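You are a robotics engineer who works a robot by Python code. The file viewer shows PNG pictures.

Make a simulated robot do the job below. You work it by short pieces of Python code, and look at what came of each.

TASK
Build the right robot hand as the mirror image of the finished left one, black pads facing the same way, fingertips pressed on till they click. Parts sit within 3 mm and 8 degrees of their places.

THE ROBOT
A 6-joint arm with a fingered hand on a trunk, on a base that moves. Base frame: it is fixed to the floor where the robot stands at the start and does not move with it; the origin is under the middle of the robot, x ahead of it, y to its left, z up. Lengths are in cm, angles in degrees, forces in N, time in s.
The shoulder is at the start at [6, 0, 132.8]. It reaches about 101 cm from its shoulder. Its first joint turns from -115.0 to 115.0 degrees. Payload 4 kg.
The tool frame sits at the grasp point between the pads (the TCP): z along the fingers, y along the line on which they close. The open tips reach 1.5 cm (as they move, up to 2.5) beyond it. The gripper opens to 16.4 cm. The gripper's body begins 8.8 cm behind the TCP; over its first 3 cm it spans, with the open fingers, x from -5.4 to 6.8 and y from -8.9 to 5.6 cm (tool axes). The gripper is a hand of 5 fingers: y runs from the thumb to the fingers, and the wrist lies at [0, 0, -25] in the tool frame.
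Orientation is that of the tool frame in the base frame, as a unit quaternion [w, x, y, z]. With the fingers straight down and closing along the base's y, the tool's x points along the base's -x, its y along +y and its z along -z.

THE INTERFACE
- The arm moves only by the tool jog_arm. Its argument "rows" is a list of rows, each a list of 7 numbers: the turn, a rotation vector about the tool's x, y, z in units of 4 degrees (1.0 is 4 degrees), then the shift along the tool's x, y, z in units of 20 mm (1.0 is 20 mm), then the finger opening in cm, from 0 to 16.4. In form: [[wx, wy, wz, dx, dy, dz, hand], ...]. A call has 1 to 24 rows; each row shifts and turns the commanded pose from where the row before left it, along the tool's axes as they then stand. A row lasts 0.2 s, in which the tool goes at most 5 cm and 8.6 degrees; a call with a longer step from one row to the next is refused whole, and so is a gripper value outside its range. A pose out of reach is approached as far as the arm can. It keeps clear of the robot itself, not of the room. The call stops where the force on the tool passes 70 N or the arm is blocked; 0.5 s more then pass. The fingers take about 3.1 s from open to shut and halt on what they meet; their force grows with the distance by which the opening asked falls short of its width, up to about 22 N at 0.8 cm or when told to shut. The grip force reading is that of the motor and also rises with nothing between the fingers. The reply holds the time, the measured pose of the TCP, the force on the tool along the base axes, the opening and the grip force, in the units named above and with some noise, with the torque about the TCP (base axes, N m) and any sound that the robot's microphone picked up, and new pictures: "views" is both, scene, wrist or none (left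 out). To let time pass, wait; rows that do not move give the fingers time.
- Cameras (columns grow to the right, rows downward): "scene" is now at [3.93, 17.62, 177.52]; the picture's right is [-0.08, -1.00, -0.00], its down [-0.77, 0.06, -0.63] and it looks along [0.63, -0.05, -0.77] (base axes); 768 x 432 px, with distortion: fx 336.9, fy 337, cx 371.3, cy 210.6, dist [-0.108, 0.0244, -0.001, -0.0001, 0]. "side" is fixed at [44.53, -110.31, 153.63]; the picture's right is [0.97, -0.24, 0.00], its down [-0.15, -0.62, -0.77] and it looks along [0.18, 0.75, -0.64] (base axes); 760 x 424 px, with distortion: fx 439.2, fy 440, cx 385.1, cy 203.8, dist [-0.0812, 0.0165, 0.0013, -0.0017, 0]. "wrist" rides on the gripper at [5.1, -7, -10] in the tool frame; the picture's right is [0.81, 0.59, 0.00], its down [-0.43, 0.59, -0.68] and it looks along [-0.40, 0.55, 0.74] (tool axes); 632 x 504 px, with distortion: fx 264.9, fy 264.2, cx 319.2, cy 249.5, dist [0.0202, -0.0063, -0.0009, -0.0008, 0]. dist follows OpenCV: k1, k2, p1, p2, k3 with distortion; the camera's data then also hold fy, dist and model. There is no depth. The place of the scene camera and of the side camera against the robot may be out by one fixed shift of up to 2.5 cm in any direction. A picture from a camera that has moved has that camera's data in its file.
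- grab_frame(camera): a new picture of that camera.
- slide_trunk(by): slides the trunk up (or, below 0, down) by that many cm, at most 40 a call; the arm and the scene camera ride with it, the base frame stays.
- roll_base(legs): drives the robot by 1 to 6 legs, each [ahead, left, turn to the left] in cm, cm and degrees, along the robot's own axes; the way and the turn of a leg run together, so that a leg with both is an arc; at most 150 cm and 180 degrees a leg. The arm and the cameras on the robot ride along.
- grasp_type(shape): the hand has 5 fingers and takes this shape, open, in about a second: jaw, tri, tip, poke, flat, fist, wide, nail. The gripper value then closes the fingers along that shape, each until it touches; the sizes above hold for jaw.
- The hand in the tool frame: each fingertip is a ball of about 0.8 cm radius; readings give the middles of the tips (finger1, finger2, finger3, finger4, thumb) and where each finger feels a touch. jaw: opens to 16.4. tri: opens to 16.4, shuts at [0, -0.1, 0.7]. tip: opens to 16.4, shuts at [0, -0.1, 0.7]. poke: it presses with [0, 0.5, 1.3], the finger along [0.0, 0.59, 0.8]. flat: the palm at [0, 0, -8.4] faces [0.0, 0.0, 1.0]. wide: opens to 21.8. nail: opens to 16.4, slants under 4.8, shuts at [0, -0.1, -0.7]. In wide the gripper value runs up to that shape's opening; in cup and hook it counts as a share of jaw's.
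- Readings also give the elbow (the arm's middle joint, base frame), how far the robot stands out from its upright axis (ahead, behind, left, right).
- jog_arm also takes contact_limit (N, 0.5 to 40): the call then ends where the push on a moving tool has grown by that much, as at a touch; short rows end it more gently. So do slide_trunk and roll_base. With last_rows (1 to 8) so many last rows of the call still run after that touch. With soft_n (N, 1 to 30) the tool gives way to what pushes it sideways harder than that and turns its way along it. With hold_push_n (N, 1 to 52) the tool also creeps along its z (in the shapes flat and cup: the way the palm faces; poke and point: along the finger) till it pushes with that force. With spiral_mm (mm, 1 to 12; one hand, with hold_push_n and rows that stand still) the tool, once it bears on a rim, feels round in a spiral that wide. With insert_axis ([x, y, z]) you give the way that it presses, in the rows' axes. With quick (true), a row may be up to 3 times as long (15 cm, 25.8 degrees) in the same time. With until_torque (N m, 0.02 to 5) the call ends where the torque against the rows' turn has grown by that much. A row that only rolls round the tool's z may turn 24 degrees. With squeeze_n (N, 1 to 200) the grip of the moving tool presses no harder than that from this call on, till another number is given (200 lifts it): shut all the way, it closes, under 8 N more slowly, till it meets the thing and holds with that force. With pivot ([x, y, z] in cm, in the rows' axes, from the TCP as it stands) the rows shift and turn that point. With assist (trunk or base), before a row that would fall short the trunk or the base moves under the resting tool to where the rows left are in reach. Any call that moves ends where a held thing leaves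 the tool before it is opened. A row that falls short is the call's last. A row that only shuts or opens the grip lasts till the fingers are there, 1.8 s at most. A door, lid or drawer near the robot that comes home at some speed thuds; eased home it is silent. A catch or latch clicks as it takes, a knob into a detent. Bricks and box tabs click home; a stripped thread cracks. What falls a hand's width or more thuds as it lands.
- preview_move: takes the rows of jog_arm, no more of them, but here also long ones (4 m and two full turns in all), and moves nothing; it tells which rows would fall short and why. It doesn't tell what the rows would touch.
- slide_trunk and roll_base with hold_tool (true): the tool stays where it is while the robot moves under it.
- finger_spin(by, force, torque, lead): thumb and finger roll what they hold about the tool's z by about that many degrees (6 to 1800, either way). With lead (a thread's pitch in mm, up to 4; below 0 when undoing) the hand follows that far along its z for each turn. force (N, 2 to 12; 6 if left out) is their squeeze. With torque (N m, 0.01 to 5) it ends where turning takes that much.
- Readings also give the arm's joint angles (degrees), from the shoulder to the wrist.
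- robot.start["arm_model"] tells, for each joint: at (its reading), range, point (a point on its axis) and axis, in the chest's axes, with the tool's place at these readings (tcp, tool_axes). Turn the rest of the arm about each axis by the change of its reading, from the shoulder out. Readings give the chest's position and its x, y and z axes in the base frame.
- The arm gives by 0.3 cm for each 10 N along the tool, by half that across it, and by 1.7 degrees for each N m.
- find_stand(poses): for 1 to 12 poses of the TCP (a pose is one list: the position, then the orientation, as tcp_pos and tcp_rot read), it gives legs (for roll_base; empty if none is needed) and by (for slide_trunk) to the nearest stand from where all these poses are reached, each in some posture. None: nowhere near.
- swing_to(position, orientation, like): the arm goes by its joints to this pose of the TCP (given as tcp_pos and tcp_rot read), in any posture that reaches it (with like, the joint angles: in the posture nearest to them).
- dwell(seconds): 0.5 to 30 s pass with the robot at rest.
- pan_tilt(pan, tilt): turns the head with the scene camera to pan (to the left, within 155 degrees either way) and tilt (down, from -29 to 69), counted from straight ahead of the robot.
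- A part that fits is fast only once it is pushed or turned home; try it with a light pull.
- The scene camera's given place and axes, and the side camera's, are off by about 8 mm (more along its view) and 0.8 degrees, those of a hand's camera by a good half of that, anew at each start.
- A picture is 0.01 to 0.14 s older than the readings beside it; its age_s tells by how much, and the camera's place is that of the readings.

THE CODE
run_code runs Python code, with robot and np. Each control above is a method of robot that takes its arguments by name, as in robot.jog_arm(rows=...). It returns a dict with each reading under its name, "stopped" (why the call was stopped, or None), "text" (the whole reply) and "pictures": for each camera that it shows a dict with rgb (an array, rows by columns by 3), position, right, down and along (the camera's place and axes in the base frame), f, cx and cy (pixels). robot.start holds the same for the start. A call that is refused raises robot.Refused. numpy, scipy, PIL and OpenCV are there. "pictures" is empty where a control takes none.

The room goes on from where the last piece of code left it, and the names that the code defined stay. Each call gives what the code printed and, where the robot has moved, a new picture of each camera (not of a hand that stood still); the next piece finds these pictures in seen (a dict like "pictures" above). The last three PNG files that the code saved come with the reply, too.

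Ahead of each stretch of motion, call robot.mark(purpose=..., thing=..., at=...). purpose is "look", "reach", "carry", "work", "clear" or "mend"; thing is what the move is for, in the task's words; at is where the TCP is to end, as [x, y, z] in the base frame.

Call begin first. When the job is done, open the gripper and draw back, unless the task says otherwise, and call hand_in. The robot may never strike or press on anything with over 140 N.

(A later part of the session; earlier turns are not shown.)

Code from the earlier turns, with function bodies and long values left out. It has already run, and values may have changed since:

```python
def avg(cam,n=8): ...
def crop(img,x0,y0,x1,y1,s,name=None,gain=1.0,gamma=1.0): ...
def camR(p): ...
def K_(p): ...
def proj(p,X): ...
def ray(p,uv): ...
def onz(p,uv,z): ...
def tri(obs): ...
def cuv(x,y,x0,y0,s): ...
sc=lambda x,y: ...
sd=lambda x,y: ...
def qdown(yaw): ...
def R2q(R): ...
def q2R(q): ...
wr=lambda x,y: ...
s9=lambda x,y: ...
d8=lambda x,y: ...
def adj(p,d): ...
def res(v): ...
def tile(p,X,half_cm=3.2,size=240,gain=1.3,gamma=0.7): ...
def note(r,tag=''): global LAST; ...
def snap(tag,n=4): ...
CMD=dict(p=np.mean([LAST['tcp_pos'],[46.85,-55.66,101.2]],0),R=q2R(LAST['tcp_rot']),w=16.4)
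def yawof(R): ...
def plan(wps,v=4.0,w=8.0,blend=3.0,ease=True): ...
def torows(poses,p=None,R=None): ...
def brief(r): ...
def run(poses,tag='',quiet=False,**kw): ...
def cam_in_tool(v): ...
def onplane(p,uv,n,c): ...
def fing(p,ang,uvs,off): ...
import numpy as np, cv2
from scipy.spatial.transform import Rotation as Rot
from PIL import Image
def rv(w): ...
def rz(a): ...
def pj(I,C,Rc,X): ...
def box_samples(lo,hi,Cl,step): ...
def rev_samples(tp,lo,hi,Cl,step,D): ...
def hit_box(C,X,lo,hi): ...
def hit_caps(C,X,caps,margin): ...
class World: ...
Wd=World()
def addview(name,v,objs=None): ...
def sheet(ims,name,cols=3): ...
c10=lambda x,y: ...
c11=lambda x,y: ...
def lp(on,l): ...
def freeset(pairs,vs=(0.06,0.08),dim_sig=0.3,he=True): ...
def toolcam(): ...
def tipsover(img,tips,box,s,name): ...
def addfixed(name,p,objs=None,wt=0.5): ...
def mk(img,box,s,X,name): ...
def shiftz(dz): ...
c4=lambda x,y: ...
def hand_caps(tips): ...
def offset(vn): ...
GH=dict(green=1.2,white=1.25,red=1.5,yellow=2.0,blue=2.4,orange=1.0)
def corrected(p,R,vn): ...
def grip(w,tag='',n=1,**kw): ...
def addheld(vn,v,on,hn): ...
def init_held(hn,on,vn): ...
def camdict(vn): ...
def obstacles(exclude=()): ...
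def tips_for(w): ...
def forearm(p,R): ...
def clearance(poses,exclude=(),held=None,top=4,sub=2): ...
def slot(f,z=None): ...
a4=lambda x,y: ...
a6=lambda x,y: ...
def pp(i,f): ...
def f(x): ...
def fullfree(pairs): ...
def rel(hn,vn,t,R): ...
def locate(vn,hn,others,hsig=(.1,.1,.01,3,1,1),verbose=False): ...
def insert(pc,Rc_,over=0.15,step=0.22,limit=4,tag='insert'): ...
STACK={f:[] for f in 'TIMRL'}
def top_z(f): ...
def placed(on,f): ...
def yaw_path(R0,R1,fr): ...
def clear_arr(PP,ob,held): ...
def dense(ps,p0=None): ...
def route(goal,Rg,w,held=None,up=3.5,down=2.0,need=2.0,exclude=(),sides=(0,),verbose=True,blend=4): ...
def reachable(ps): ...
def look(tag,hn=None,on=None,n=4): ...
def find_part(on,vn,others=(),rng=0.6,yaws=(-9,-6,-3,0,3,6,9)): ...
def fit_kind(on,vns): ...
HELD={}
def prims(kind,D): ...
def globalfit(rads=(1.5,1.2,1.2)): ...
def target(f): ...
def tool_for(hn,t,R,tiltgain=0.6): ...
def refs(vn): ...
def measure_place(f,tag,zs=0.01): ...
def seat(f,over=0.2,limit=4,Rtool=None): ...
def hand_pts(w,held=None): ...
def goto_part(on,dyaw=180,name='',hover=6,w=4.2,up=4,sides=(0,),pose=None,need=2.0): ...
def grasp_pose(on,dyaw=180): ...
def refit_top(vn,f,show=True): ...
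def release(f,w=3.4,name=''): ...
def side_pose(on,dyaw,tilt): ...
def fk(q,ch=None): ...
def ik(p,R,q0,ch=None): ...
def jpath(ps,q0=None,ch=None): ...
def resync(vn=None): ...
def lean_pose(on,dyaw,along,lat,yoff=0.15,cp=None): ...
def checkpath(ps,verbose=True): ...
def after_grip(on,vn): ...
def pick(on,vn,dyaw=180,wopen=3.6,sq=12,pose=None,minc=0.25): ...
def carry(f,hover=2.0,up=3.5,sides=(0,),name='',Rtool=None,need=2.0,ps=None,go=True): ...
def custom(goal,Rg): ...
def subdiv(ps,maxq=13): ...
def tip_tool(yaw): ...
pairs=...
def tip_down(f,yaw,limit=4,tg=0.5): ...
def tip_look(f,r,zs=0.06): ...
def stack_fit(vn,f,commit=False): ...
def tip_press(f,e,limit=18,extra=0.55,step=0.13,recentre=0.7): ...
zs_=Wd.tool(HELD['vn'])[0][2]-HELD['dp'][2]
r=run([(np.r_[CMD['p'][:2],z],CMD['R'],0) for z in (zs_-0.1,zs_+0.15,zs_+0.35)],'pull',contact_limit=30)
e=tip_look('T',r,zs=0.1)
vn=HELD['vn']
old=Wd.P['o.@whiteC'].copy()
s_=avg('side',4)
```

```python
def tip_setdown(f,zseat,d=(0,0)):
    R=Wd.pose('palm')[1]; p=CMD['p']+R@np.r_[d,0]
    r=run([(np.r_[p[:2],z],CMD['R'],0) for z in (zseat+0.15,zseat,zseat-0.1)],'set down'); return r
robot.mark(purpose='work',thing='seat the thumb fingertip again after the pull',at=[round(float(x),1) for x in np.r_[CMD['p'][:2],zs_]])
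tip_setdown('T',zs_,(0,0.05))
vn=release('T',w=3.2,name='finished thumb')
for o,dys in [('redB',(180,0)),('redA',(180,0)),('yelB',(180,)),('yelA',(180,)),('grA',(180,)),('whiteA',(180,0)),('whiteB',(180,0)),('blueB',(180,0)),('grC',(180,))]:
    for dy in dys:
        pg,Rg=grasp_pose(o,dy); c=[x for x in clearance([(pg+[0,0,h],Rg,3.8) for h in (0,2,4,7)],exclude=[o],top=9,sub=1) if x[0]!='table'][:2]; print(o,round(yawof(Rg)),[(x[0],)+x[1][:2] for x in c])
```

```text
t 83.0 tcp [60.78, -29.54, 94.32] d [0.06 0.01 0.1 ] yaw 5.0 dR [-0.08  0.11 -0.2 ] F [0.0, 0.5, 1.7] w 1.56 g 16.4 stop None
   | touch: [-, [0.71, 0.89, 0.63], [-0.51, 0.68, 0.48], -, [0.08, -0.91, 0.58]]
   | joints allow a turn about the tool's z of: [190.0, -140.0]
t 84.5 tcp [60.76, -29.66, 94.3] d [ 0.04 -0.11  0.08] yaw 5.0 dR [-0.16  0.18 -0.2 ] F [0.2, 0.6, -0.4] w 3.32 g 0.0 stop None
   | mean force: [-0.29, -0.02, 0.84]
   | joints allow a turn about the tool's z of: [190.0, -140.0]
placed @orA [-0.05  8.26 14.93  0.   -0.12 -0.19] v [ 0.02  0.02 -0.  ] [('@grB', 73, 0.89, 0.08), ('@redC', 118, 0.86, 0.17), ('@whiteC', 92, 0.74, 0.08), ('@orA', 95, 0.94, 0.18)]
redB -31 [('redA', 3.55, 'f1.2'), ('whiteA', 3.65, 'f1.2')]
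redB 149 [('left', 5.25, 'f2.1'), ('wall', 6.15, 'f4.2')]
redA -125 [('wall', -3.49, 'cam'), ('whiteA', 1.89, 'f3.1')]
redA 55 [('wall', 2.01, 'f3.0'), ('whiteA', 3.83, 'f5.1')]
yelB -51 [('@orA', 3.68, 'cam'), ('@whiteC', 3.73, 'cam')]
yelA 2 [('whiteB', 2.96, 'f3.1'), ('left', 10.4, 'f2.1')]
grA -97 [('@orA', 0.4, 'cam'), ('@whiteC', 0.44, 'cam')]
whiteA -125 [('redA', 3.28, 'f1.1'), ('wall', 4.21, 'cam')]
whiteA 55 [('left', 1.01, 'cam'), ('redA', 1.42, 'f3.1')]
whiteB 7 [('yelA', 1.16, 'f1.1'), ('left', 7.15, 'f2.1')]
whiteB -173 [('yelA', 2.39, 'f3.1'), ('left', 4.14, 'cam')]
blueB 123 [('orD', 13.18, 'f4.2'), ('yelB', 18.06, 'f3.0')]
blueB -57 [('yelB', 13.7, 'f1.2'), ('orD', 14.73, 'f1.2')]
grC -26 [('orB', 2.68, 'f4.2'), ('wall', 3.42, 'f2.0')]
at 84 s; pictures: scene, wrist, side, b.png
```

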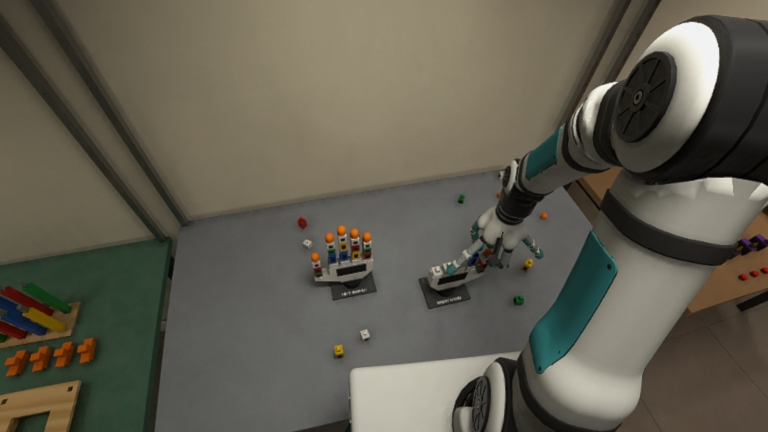

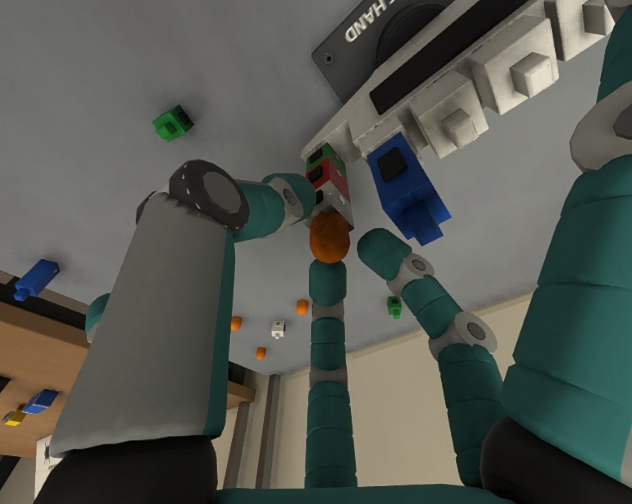

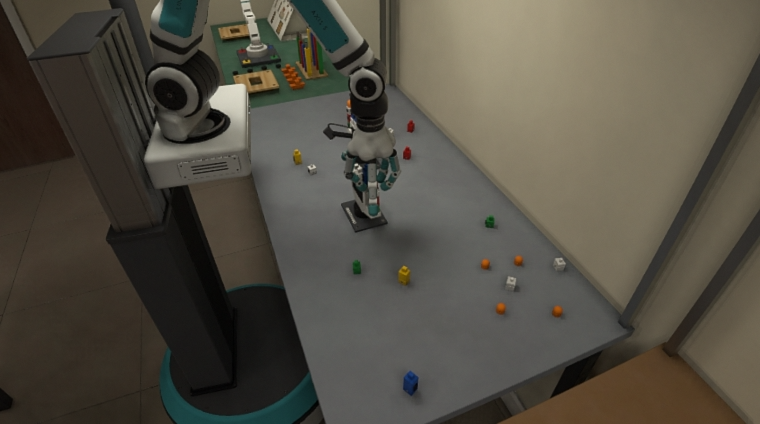

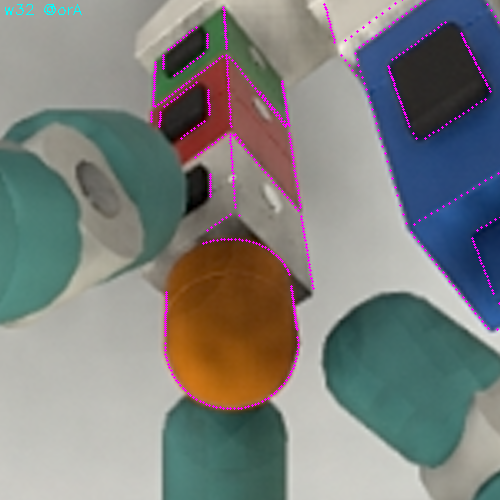

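```python
def goto_part(on,dyaw=180,name='',hover=6,w=4.0,up=4,sides=(0,),pose=None,need=2.0,go=True):
    pg,Rg=grasp_pose(on,dyaw) if pose is None else pose
    ps=subdiv(route(pg+[0,0,hover],Rg,w,up=up,sides=sides,need=need))
    if route.margin<-0.4 or not checkpath(ps) or not go: print('NOT GOING'); return None
    robot.mark(purpose='reach',thing=name,at=[round(float(x),1) for x in pg])
    r=run(ps,'hover '+on)
    if r['stopped'] or 'out of reach' in r['text']: print('STOPPED'); return None
    vn=look('hover '+on); find_part(on,vn)
    sheet([Wd.show(vn,[on],size=400,gain=1.3,draw=d) for d in (0,1)],'a.png',2); return vn
GH.update(red=1.6,yellow=2.3,blue=2.8,green=1.25,white=1.3)
vn=goto_part('redB',name='red segment for the little finger',sides=(0,-5,-10),need=2.5)
```

```text
route 14 rows, margin 0.10 (0.17, '@orA', 'f3.2', np.int64(0)) ends 0.17 3.52 [ 67.2 -28.2  99.7] [ 73.9 -16.3  99.7]
joints end [-19.  47.  93.   0.  41.  50.] min|q5| 34.4 max step [4. 4. 6. 0. 5. 8.]  0.0
t 88.1 tcp [78.34, 1.63, 86.31] d [-0.05 -0.18  0.1 ] yaw -31.2 dR [ 0.   0.  -0.3] F [-0.7, -0.4, -0.1] w 4.1 g 0.1 stop None
   | joints allow a turn about the tool's z of: [120.0, -220.0]
redB [ 78.43   1.84 144.92] moved [ 0.04  0.03 -4.2 ] [('w33', 'redB', 246, 0.93, 0.18)]
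at 88 s; pictures: scene, wrist, side, a.png
```

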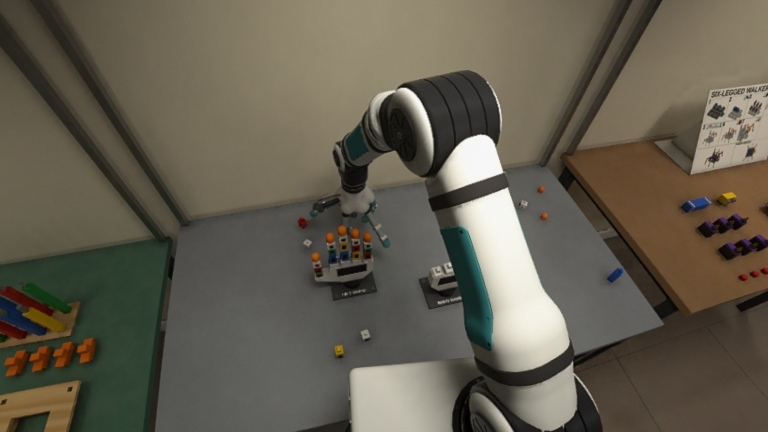

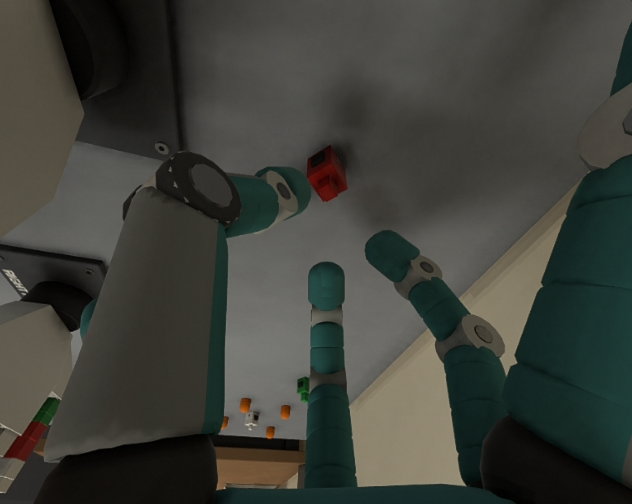

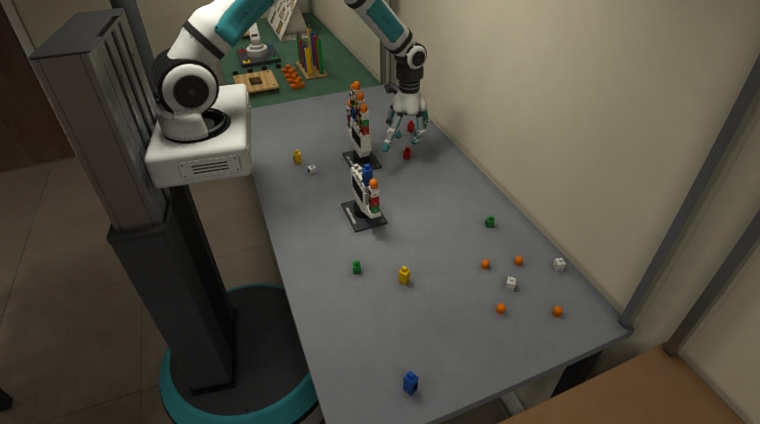

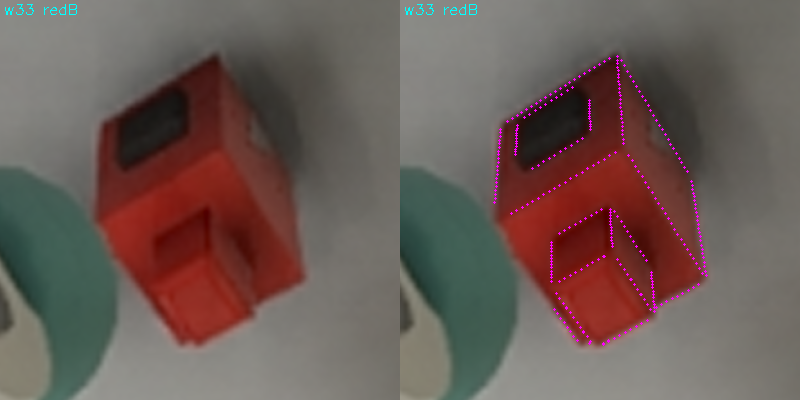

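```python
_route=route
def route(*a,**k):
    ps=_route(*a,**k); route.margin=getattr(route,'margin',0); return subdiv(ps)
hn=pick('redB',vn,sq=12)
if hn and LAST['width']>1.9: vn=carry('L',name='red segment onto the little finger peg',sides=(0,5,10),need=2.5)
```

```text
down clearance ('redA', (3.12, 'f1.2', 5))
joints end [-19.  54.  91.   0.  35.  54.] min|q5| 35.4 max step [0. 2. 1. 0. 1. 2.]  0.0
t 90.9 tcp [78.31, 1.81, 80.12] d [-0.1  -0.12  0.03] yaw -34.6 dR [-0.26  0.28  0.24] F [0.6, 0.2, -0.5] w 2.12 g 10.2 stop None
   | mean force: [0.01, -0.19, 0.5]
   | touch: [-, [0.84, 0.89, 0.66], [-1.07, 0.85, 0.69], -, [0.07, -1.38, 0.59]]
   | joints allow a turn about the tool's z of: [120.0, -220.0]
expected [ -0.02   0.03  -2.29 -90.48   0.05   0.38] held [  0.12   0.07  -2.26 -90.77   0.94   0.31] [('w34', 'held7', 246, 0.91, 0.3)]
route 15 rows, margin 0.09 (1.65, '@blueA', 'f4.2', np.int64(12)) ends -0.17 0.74 [ 72.1 -11.1 102.8] [ 62.8 -20.2 102.8]
seat clearance [('palm', 0.29, 'f3.2', 0), ('@blueA', 0.42, 'f4.1', 0), ('@orA', 1.79, 'f4.2', 1)]
joints end [ -0.  11. 138.  -1.  31.  -9.] min|q5| 31.4 max step [3. 5. 6. 0. 5. 7.]  0.0
t 94.4 tcp [59.0, -16.83, 94.47] d [0.11 0.11 0.17] yaw 8.8 dR [ 0.03  0.18 -0.32] F [-1.0, 0.5, -0.3] w 2.07 g 8.7 stop None
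   | touch: [-, [0.68, 1.08, 0.66], [-0.99, 0.92, 0.66], -, [-0.02, -1.33, 0.67]]
   | joints allow a turn about the tool's z of: [180.0, -160.0]
w35 v [-0.03  0.08 -0.01  0.02 -0.04  0.04] held [  0.11   0.03  -2.26 -92.5    0.28   1.56] REL (array([ 0.07, -0.3 ,  2.23]), array([-1.2, -0.2, -1.7])) [('palm', 236, 0.71, 0.31), ('held7', 245, 0.85, 0.2)]
at 94 s; pictures: scene, wrist, side, b.png, a.png
```

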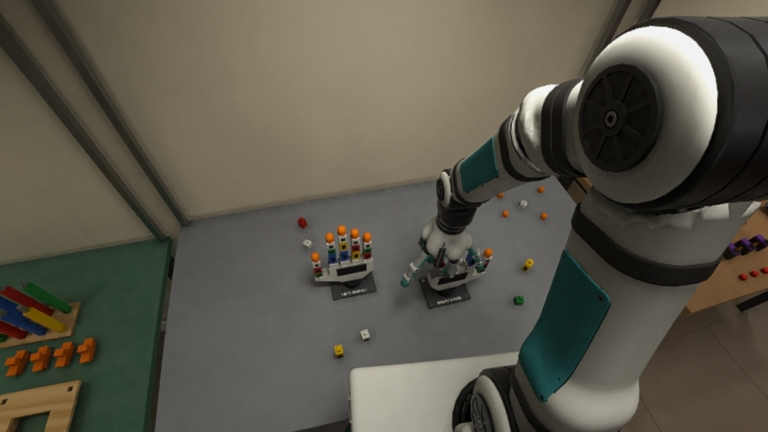

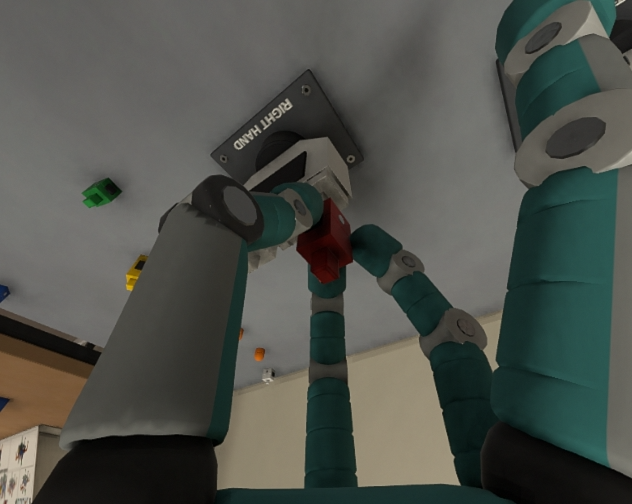

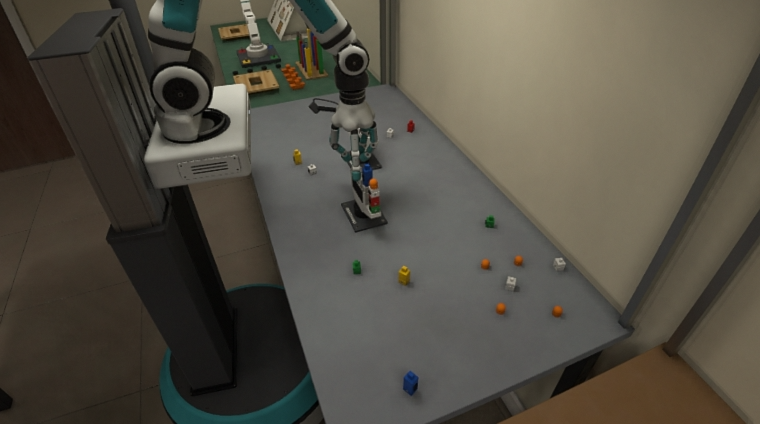

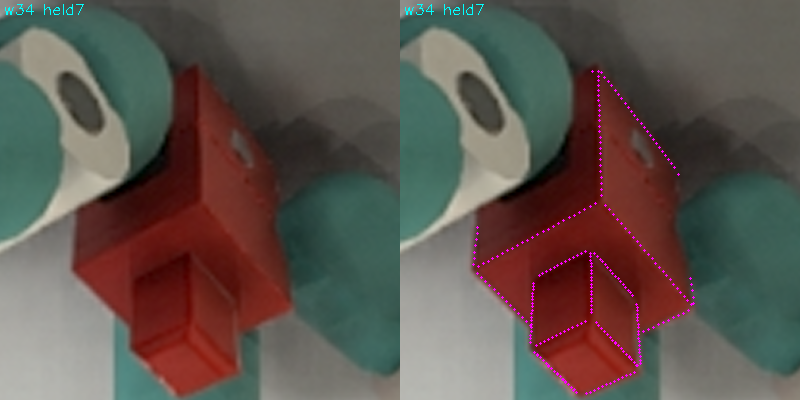

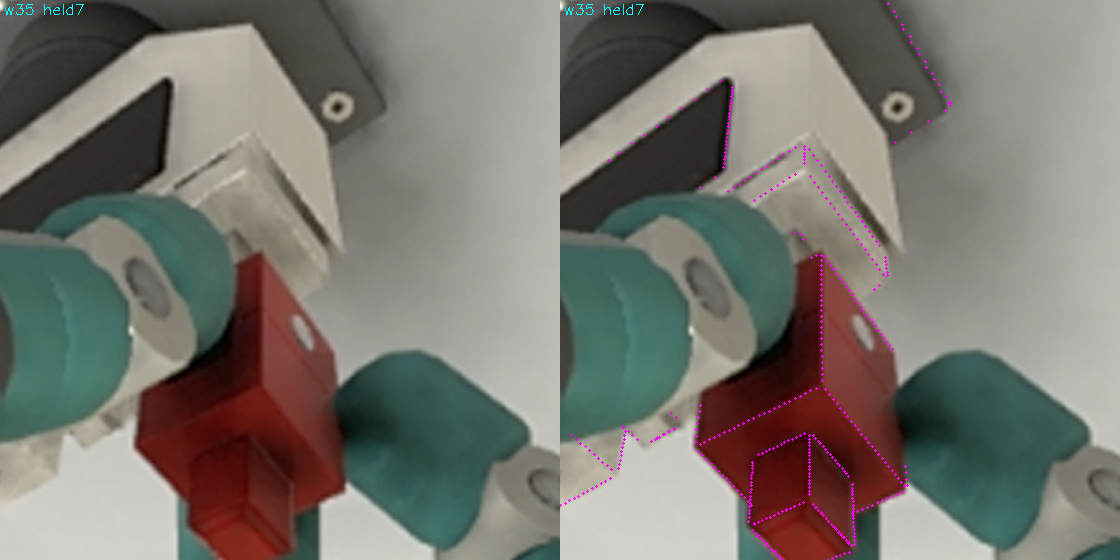

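```python
print(LAST['fingertips'])
e=seat('L')
```

```text
[[8.86, -2.89, 0.49], [1.03, 1.37, 0.61], [-1.1, 1.43, 0.74], [-8.89, -2.9, 0.6], [-0.02, -1.98, 0.66]]
t 96.2 tcp [59.09, -17.17, 93.24] d [0.11 0.03 1.37] yaw 10.7 dR [-0.15  0.12 -0.11] F [0.3, 1.6, -0.4] w 2.19 g 12.0 stop stopped in row 7: the force on the tool changed by as much as was asked; the commanded pose now lies on the row's line, as far along as the tool got
   | touch: [-, [0.68, 1.04, 0.76], [-1.04, 0.89, 0.6], -, [-0.02, -1.32, 0.56]]
   | joints allow a turn about the tool's z of: [180.0, -160.0]
   | stopped in row 7: the force on the tool changed by as much as was asked; the commanded pose now lies on the row's line, as far along as the tool got
w36 v [-0.11  0.08 -0.    0.06 -0.03 -0.03] held [  0.07   0.09  -2.25 -93.77   1.13   3.67] REL (array([-0.06,  0.  ,  0.93]), array([-2.7,  0.9, -1.1])) [('palm', 239, 0.66, 0.35), ('held7', 241, 0.45, 0.25)]
at 96 s; pictures: scene, wrist, side, a.png
```

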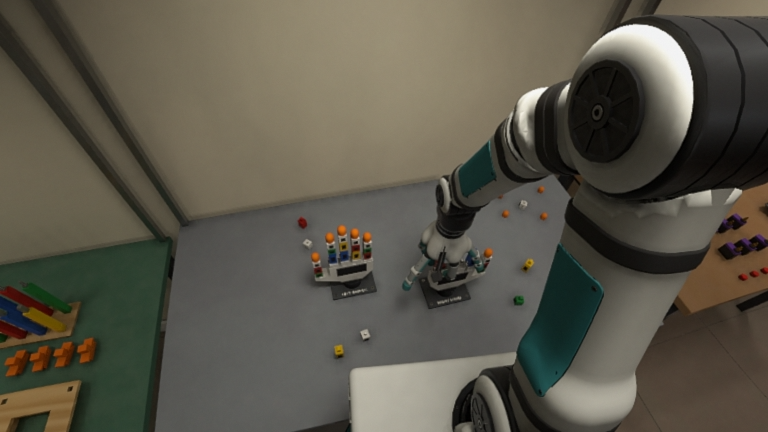

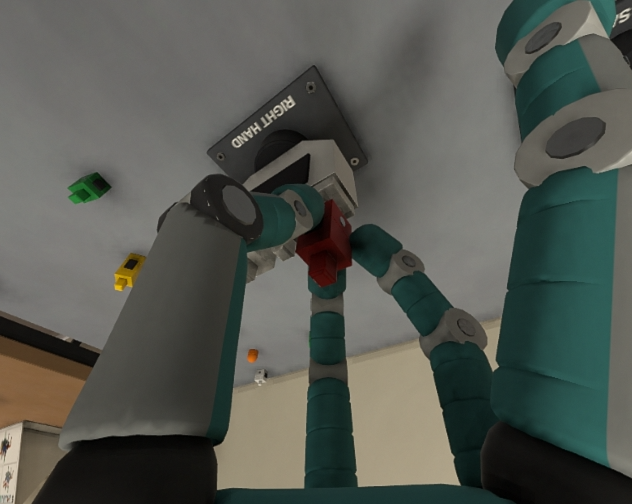

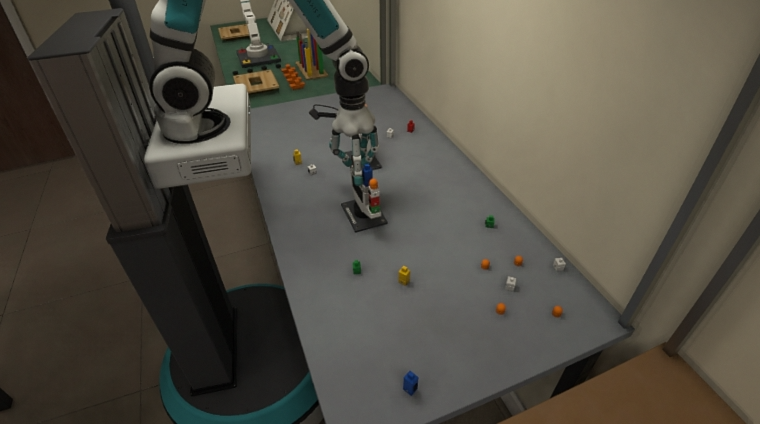

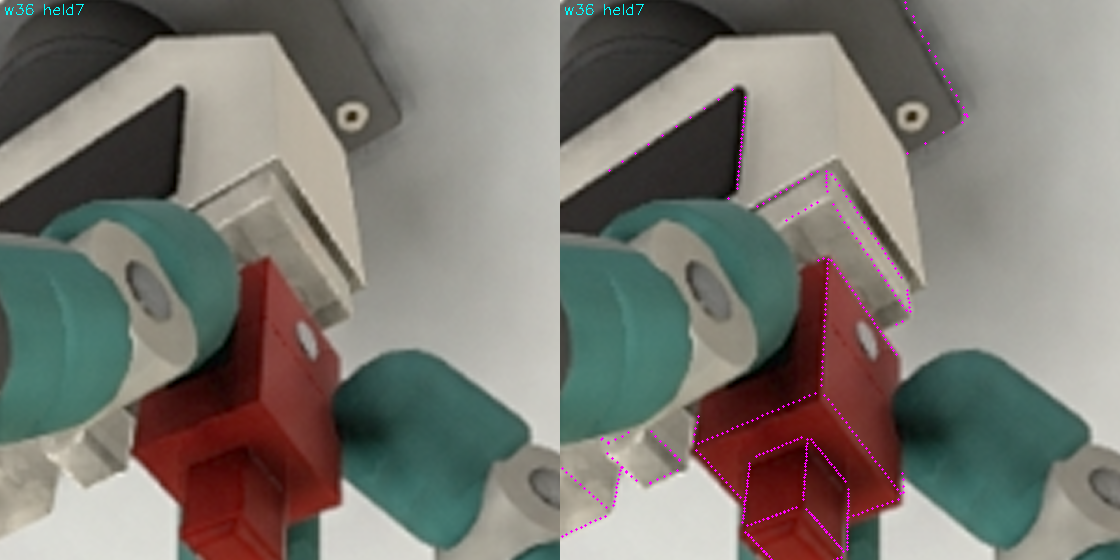

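```python
def held_search(vn,hn,zs=0.15,rng=(-4,0,4,8),margin=0.05):
    o0=Wd.P['o.'+hn].copy(); res=[]; gh=-o0[2]-0.6
    for a in rng:
        for b in rng:
            o=o0.copy(); o[4]=a; o[5]=b; c0=o0[:3]+rv([o0[4],o0[5],0])@[0,0,gh]; o[:3]=c0-rv([a,b,0])@[0,0,gh]; Wd.P['o.'+hn][:]=o
            L=Wd.fit([(vn,hn)],{'o.'+hn:(o,[.3,.3,zs,10,6,6])},rads=(3,2.5,1.5,1.2),margin=margin,verbose=False); res.append((L[0][3],L[0][4],Wd.P['o.'+hn].copy()))
    res.sort(key=lambda x:-x[0]); Wd.P['o.'+hn][:]=res[0][2]
    for x in res[:3]: print(x[0],x[1],np.round(x[2],2))
held_search('w36','held7',zs=0.05)
pairs+=[(v,o) for v in('w35','w36') for o in ['palm','grA','yelB']]
L=globalfit((2,1.5,1.2,1.2)); print([l for l in L if l[0] in('w35','w36')]); print({k:round(float(Wd.D()[k]),2) for k in ['kD','kW','plW','plD','ply','plx','pdW']})
for v in ('w35','w36'): print(np.round(Wd.P['v.'+v],2),offset(v))
print(rel('held7','w36',*target('L')))
sheet([Wd.show('w36',['held7','palm'],size=650,half=65,centre=(325,215),gain=1.7,draw=d) for d in (0,1)],'a.png',2)
sheet([Wd.show('w35',['palm'],size=650,half=30,centre=(330,190),gain=1.5,draw=d) for d in (0,1)],'b.png',2)
```

```text
0.83 0.23 [  0.04   0.03  -2.15 -93.8   -0.31   4.86]
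0.82 0.22 [  0.04   0.03  -2.16 -93.87  -0.36   4.87]
0.82 0.21 [  0.05   0.05  -2.16 -93.78   0.04   4.81]
he [-0.58  0.12  0.95  0.12  0.07 -0.06] zt [77.93] palm [ 59.67 -21.34   0.   188.05   0.     0.  ]
{'D': 1.98, 'W': 1.78, 'Hgreen': 2.05, 'Hred': 2.71, 'Hyellow': 3.5, 'Hblue': 4.37, 'Hwhite': 2.23, 'pD': 0.97, 'pW': 0.8, 'pH': 1.11, 'wD': 0.68, 'wH': 0.69, 'oD': 1.87, 'oH': 2.1, 'oR': 0.9, 'zT': 7.75, 'zI': 12.91, 'zM': 13.3, 'zR': 12.91, 'zL': 12.09, 'zP': 11.23, 'ch': -0.0, 'cH': 0.01}
[('w35', 'palm', 236, 0.86, 0.3), ('w35', 'grA', 91, 0.9, 0.08), ('w36', 'palm', 238, 0.82, 0.26), ('w36', 'grA', 91, 0.93, 0.17), ('w36', 'yelB', 25, 0.68, 0.29)]
{'kD': 2.39, 'kW': 2.16, 'plW': 12.1, 'plD': 9.07, 'ply': -0.02, 'plx': -0.02, 'pdW': 7.56}
[ 0.    0.05 -0.04 -0.01 -0.01  0.02] (array([0.08244976, 0.15735622, 0.1906463 ]), array([-0.06939897,  0.16795597, -0.29563944]))
[-0.07  0.07 -0.02  0.04  0.01 -0.04] (array([-0.0293196 ,  0.09213222, -0.04889906]), array([ 0.11740176, -0.01079108, -0.01422382]))
(array([-0.02, -0.02,  1.02]), array([-3.7, -0.7, -1.2]))
at 96 s; pictures: a.png, b.png
```

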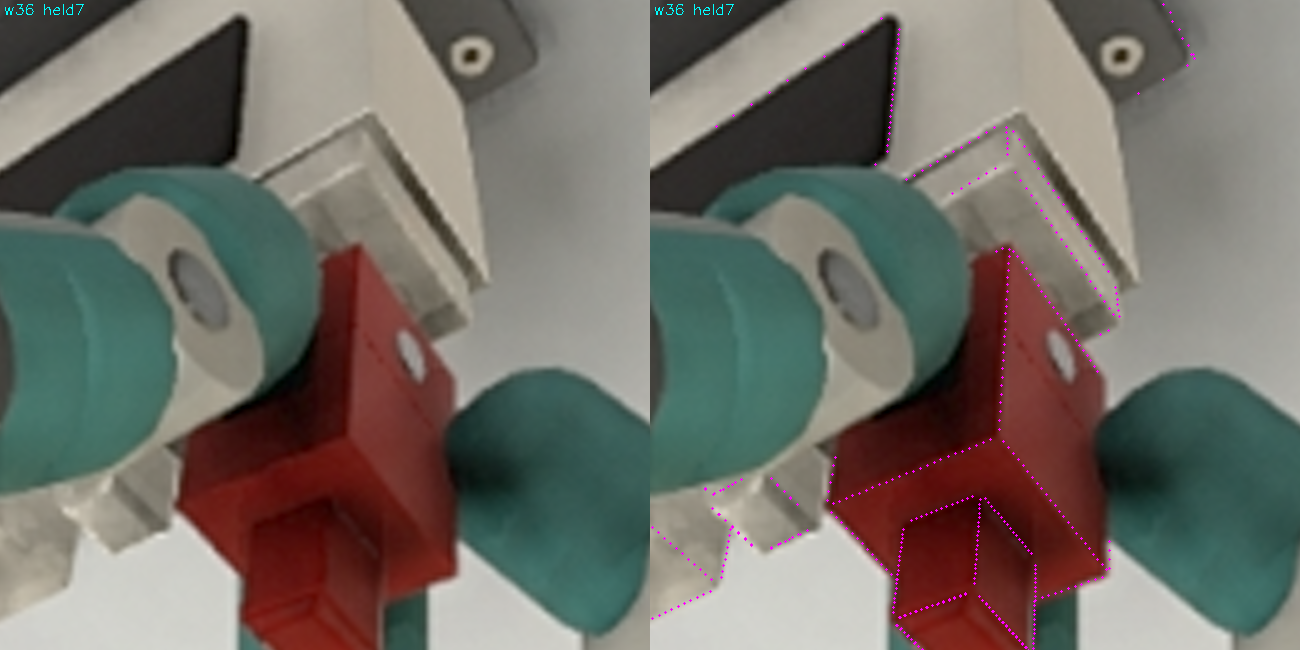

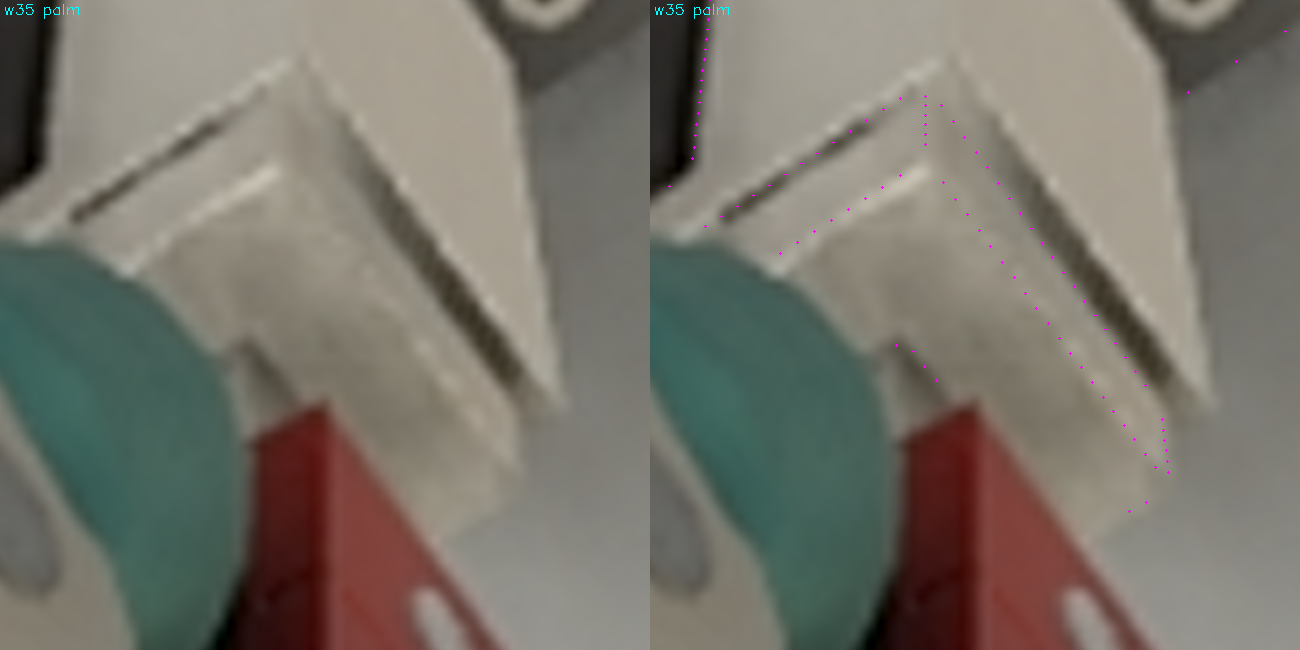

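```python
def reseat(f,tg=1.0,limit=5,over=0.2,hold=2):
    hn=HELD['hn']; vn=HELD['vn']; t,R=target(f); pt,Rt=tool_for(hn,t,R,tiltgain=tg); pc,Rc_=corrected(pt,Rt,vn); dp,dr=offset(vn); h=CMD['p'][2]-pc[2]
    print('shift',np.round(pc+[0,0,h]-CMD['p'],2),'turn',np.round(np.degrees(Rot.from_matrix(Rc_@CMD['R'].T).as_rotvec()),1),'h %.2f'%h)
    hs=[h]*hold+[x for x in [1.18,0.98,0.8,0.62,0.44,0.26,0.08,-0.07,-over] if x<h-0.08]
    r=run([(pc+[0,0,x],Rc_,0) for x in hs],'reseat',contact_limit=limit)
    v2,e=measure_place(f,'seat '+f,zs=0.04)
    if r['stopped']: CMD.update(p=np.r_[pc[:2],Wd.tool(v2)[0][2]-dp[2]-0.03*max(r['contact_force'][2],0)],R=Rc_)
    sheet([Wd.show(v2,[hn]+refs(v2),size=560,half=75,centre=(335,205),gain=1.7,draw=d) for d in (0,1)],'a.png',2); return e
CMD['p'][2]=resync()[0][2]; print(CMD['p'],resync()[0])
e=reseat('L',tg=0.85)
```

```text
[ 58.97887415 -17.19979125  93.1477799 ] [ 59.06137215 -17.21036518  93.1477799 ]
shift [0.05 0.11 0.  ] turn [-3.1 -0.9  1. ] h 0.94
t 98.3 tcp [59.01, -16.93, 92.19] d [-0.02  0.16  0.18] yaw 11.5 dR [ 0.04  0.01 -0.33] F [-1.3, 1.1, 2.2] w 2.26 g 11.9 stop None
   | touch: [-, [0.75, 1.04, 0.64], [-0.98, 0.87, 0.62], -, [0.0, -1.25, 0.65]]
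   | joints allow a turn about the tool's z of: [170.0, -170.0]
w37 v [ 0.08  0.02  0.06  0.02 -0.02 -0.03] held [  0.05  -0.04  -2.08 -94.01  -0.95   4.69] REL (array([-0.01, -0.04,  0.12]), array([-0.4, -0.8, -0.6])) [('palm', 229, 0.74, 0.31), ('held7', 246, 0.87, 0.21)]
at 98 s; pictures: scene, wrist, side, a.png
```

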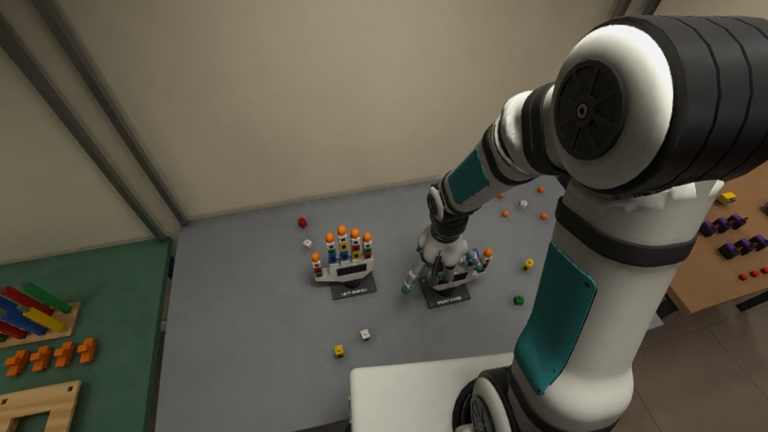

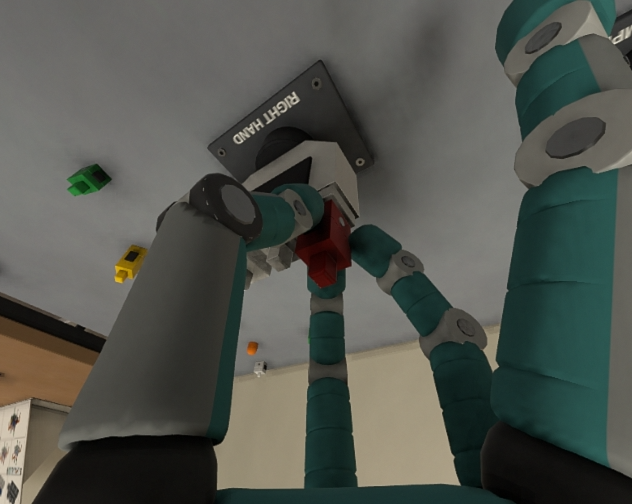

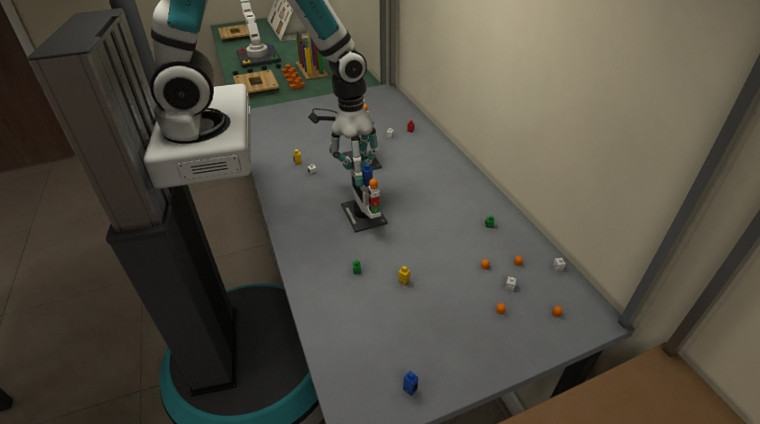

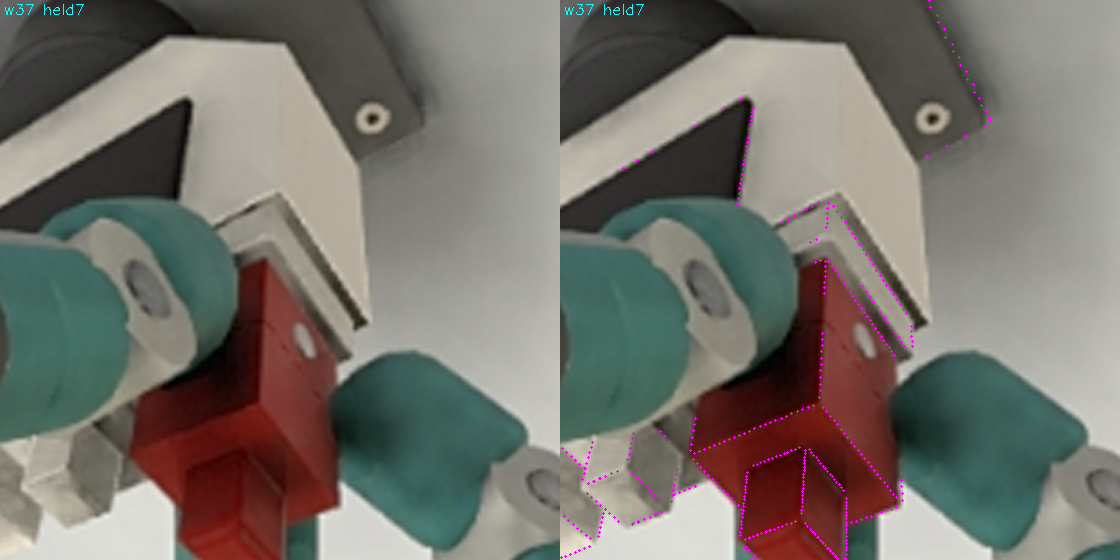

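```python
release('L',name='red segment on the little finger')
for n,v in Wd.views.items():
    if v['type']=='wrist' and v['cmd'] is not None and np.any(Wd.P['v.'+n]!=0):
        dp,dr=offset(n); print(n,np.round(v['cmd'][0],2),'off',np.round(dp,2),np.round(dr,2),'tcp-est',np.round(v['tcp']-Wd.tool(n)[0],2),'cam-est',np.round(v['pc']-Wd.tool(n)[0],2))
vn=goto_part('yelA',name='yellow segment for the ring finger',sides=(0,5,10),need=2.5)
```

```text
t 99.8 tcp [59.09, -17.02, 92.04] d [0.06 0.07 0.03] yaw 11.5 dR [ 0.04  0.01 -0.33] F [-0.6, 0.1, -0.6] w 3.4 g 0.0 stop None
   | mean force: [-0.21, 0.44, 1.31]
   | joints allow a turn about the tool's z of: [170.0, -170.0]
placed @redB [-0.02 -4.22 12.17 -0.94 -0.12 -0.77] v [0.03 0.01 0.04] [('@redB', 304, 0.85, 0.21)]
w1 [ 46.82 -55.61 101.22] off [-0.    0.07  0.01] [ 0.03  0.06 -0.04] tcp-est [-0.03 -0.02  0.  ] cam-est [-0.   -0.03 -0.02]
w2 [ 44.9 -48.   87. ] off [-0.02  0.14  0.04] [ 0.02  0.26 -0.08] tcp-est [-0.04 -0.05  0.03] cam-est [0.   0.01 0.07]
w3 [ 45.74 -47.88  79.93] off [-0.08  0.13  0.05] [ 0.17  0.16 -0.21] tcp-est [-0.04 -0.04  0.01] cam-est [0.03 0.01 0.04]
w4 [ 45.74 -47.88  79.93] off [-0.09  0.12  0.1 ] [ 0.17  0.17 -0.2 ] tcp-est [-0.03 -0.02 -0.01] cam-est [0.03 0.02 0.01]
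w5 [ 60.79 -29.46  90.31] off [-0.05  0.02 -0.05] [-0.29  0.03 -0.08] tcp-est [-0.1  -0.06 -0.02] cam-est [-0.05  0.09 -0.02]
w6 [ 60.81 -29.5   89.13] off [-0.02  0.06  0.03] [-0.13  0.01  0.05] tcp-est [-0.06 -0.06  0.01] cam-est [0.02 0.05 0.01]
w7 [ 60.8  -29.63  87.59] off [-0.02  0.2   0.06] [ 0.02 -0.04 -0.08] tcp-est [ 0.02 -0.2  -0.06] cam-est [ 0.04  0.12 -0.07]
w8 [ 60.77 -29.5   87.62] off [-0.02  0.11  0.  ] [-0.19  0.2  -0.18] tcp-est [ 0.01 -0.19 -0.06] cam-est [ 0.05  0.11 -0.07]
w9 [ 77.56 -14.55  86.38] off [0.06 0.02 0.04] [-0.1   0.11 -0.06] tcp-est [-0.06 -0.06 -0.01] cam-est [ 0.06  0.07 -0.08]
w10 [ 77.58 -14.51  80.39] off [ 0.02 -0.15 -0.07] [-0.36  0.36 -0.17] tcp-est [-0.07 -0.1   0.09] cam-est [ 0.07  0.1  -0.09]
w11 [ 60.94 -29.57  91.98] off [-0.01  0.04 -0.05] [-0.06 -0.01  0.12] tcp-est [-0.12  0.01  0.03] cam-est [-0.    0.12 -0.03]
w12 [ 60.86 -29.57  90.23] off [-0.04  0.05 -0.09] [-0.09  0.08  0.05] tcp-est [ 0.04 -0.05  0.09] cam-est [-0.01  0.17  0.14]
w13 [ 60.87 -29.54  90.12] off [-0.05  0.05  0.03] [-0.09 -0.11 -0.  ] tcp-est [ 0.02 -0.08  0.06] cam-est [-0.04  0.15  0.12]
w14 [55.67 -8.09 85.98] off [-0.03 -0.02 -0.04] [-0.44  0.21  0.01] tcp-est [-0.01 -0.08 -0.06] cam-est [0.1  0.05 0.06]
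w15 [55.73 -8.1  80.02] off [-0.11  0.11 -0.  ] [-0.3   0.14  0.09] tcp-est [-0.04 -0.04  0.  ] cam-est [ 0.04  0.04 -0.  ]
w16 [ 60.82 -29.56  94.53] off [-0.16 -0.06 -0.13] [-0.1  -0.04 -0.  ] tcp-est [ 0.01 -0.09  0.02] cam-est [-0.05  0.01 -0.01]
w17 [ 60.86 -29.53  92.57] off [ 0.01  0.06 -0.02] [-0.09 -0.06 -0.06] tcp-est [-0.01 -0.06  0.02] cam-est [ 0.1   0.06 -0.07]
w18 [ 60.95 -29.41  92.63] off [-0.05 -0.11 -0.1 ] [-0.17 -0.2  -0.21] tcp-est [ 0.03  0.16 -0.08] cam-est [-0.02  0.1   0.05]
w19 [ 51.93 -27.49  87.53] off [-0.04 -0.03 -0.05] [-0.25  0.28 -0.09] tcp-est [-0.08  0.   -0.01] cam-est [-0.04  0.02 -0.01]
w20 [ 52.13 -27.37  82.07] off [ 0.05 -0.03  1.05] [ 0.39  0.5  -0.04] tcp-est [ 0.15 -0.06  0.93] cam-est [ 0.11 -0.02  0.89]
w21 [ 52.16 -27.5   83.9 ] off [0.05 0.07 0.11] [-0.05  0.06 -0.01] tcp-est [ 0.11 -0.03  0.04] cam-est [0.08 0.01 0.01]
w22 [ 52.42 -27.21  81.89] off [ 0.02 -0.08 -0.07] [-0.03  0.5  -0.07] tcp-est [-0.01  0.09 -0.14] cam-est [0.01 0.05 0.13]
w23 [ 60.55 -25.46  96.9 ] off [ 0.06  0.16 -0.06] [ 0.03  0.13 -0.3 ] tcp-est [ 0.06 -0.01  0.01] cam-est [ 0.07  0.03 -0.02]
w24 [ 60.48 -25.5   94.73] off [-0.03  0.03  0.01] [-0.09  0.06  0.16] tcp-est [ 0.03 -0.03 -0.01] cam-est [-0.14  0.05  0.01]
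w25 [ 60.38 -25.58  94.78] off [ 0.06  0.   -0.  ] [ 0.03  0.05 -0.28] tcp-est [ 0.04  0.03 -0.06] cam-est [-0.13  0.1  -0.04]
w26 [ 49.34 -35.88  85.62] off [-0.08  0.03  0.12] [ 0.06  0.17 -0.1 ] tcp-est [-0.02 -0.01 -0.03] cam-est [ 0.03 -0.02  0.01]
w27 [ 49.39 -35.92  79.53] off [-0.05  0.01  0.09] [-0.03  0.21 -0.08] tcp-est [-0.11 -0.09  0.19] cam-est [ 0.06  0.13 -0.02]
w28 [ 60.71 -29.6   96.3 ] off [ 0.14 -0.13  0.01] [ 0.04  0.31 -0.23] tcp-est [-0.06 -0.06  0.09] cam-est [ 0.07  0.11 -0.06]
w29 [ 60.6  -29.49  94.83] off [0.04 0.09 0.05] [0.04 0.03 0.14] tcp-est [-0.04 -0.09 -0.05] cam-est [ 0.13 -0.03  0.06]
w30 [ 60.71 -29.5   93.77] off [0.08 0.01 0.54] [-0.11 -0.1  -0.14] tcp-est [-0.09 -0.1  -0.1 ] cam-est [-0.06  0.04 -0.03]
w31 [ 60.71 -29.5   94.67] off [0.07 0.04 0.12] [-0.14  0.2  -0.11] tcp-est [-0.14 -0.03  0.03] cam-est [0.1  0.03 0.08]
w32 [ 60.72 -29.55  94.22] off [ 0.11 -0.01  0.12] [-0.16  0.21 -0.12] tcp-est [-0.07 -0.11 -0.03] cam-est [-0.02  0.09  0.03]
w34 [78.41  1.93 80.09] off [-0.01 -0.08  0.11] [-0.28  0.28  0.2 ] tcp-est [-0.1  -0.04 -0.08] cam-est [0.03 0.08 0.05]
w35 [ 58.89 -16.94  94.3 ] off [0.08 0.16 0.19] [-0.07  0.17 -0.3 ] tcp-est [ 0.03 -0.05 -0.02] cam-est [-0.04 -0.06  0.1 ]
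w36 [ 59.09 -17.17  93.24] off [-0.03  0.09 -0.05] [ 0.12 -0.01 -0.01] tcp-est [ 0.03 -0.09  0.05] cam-est [ 0.12 -0.04 -0.  ]
w37 [ 59.03 -17.09  92.01] off [0.04 0.16 0.2 ] [ 0.03  0.03 -0.33] tcp-est [-0.06  0.   -0.02] cam-est [-0.1  -0.04 -0.1 ]
w38 [ 59.03 -17.09  92.01] off [0.11 0.11 0.03] [-0.01 -0.01 -0.4 ] tcp-est [-0.05 -0.05  0.  ] cam-est [-0.    0.03 -0.08]
route 12 rows, margin 0.10 (0.3, '@redB', 'f3.2', np.int64(0)) ends 0.30 3.45 [ 57.3 -14.1  97.5] [52.  -4.8 97.5]
joints end [-49.  21. 141.   0.  17.  48.] min|q5| 17.0 max step [6. 5. 2. 1. 4. 7.]  0.0
t 102.8 tcp [45.08, 7.49, 87.02] d [ 0.14 -0.02  0.09] yaw 1.1 dR [ 0.16  0.   -0.26] F [-0.5, 0.0, -0.3] w 3.98 g 0.0 stop None
   | joints allow a turn about the tool's z of: [120.0, -40.0]
yelA [ 44.85   7.49 188.21] moved [-0.09 -0.02  6.81] [('w39', 'yelA', 233, 0.7, 0.28)]
at 103 s; pictures: scene, wrist, side, b.png, a.png
```

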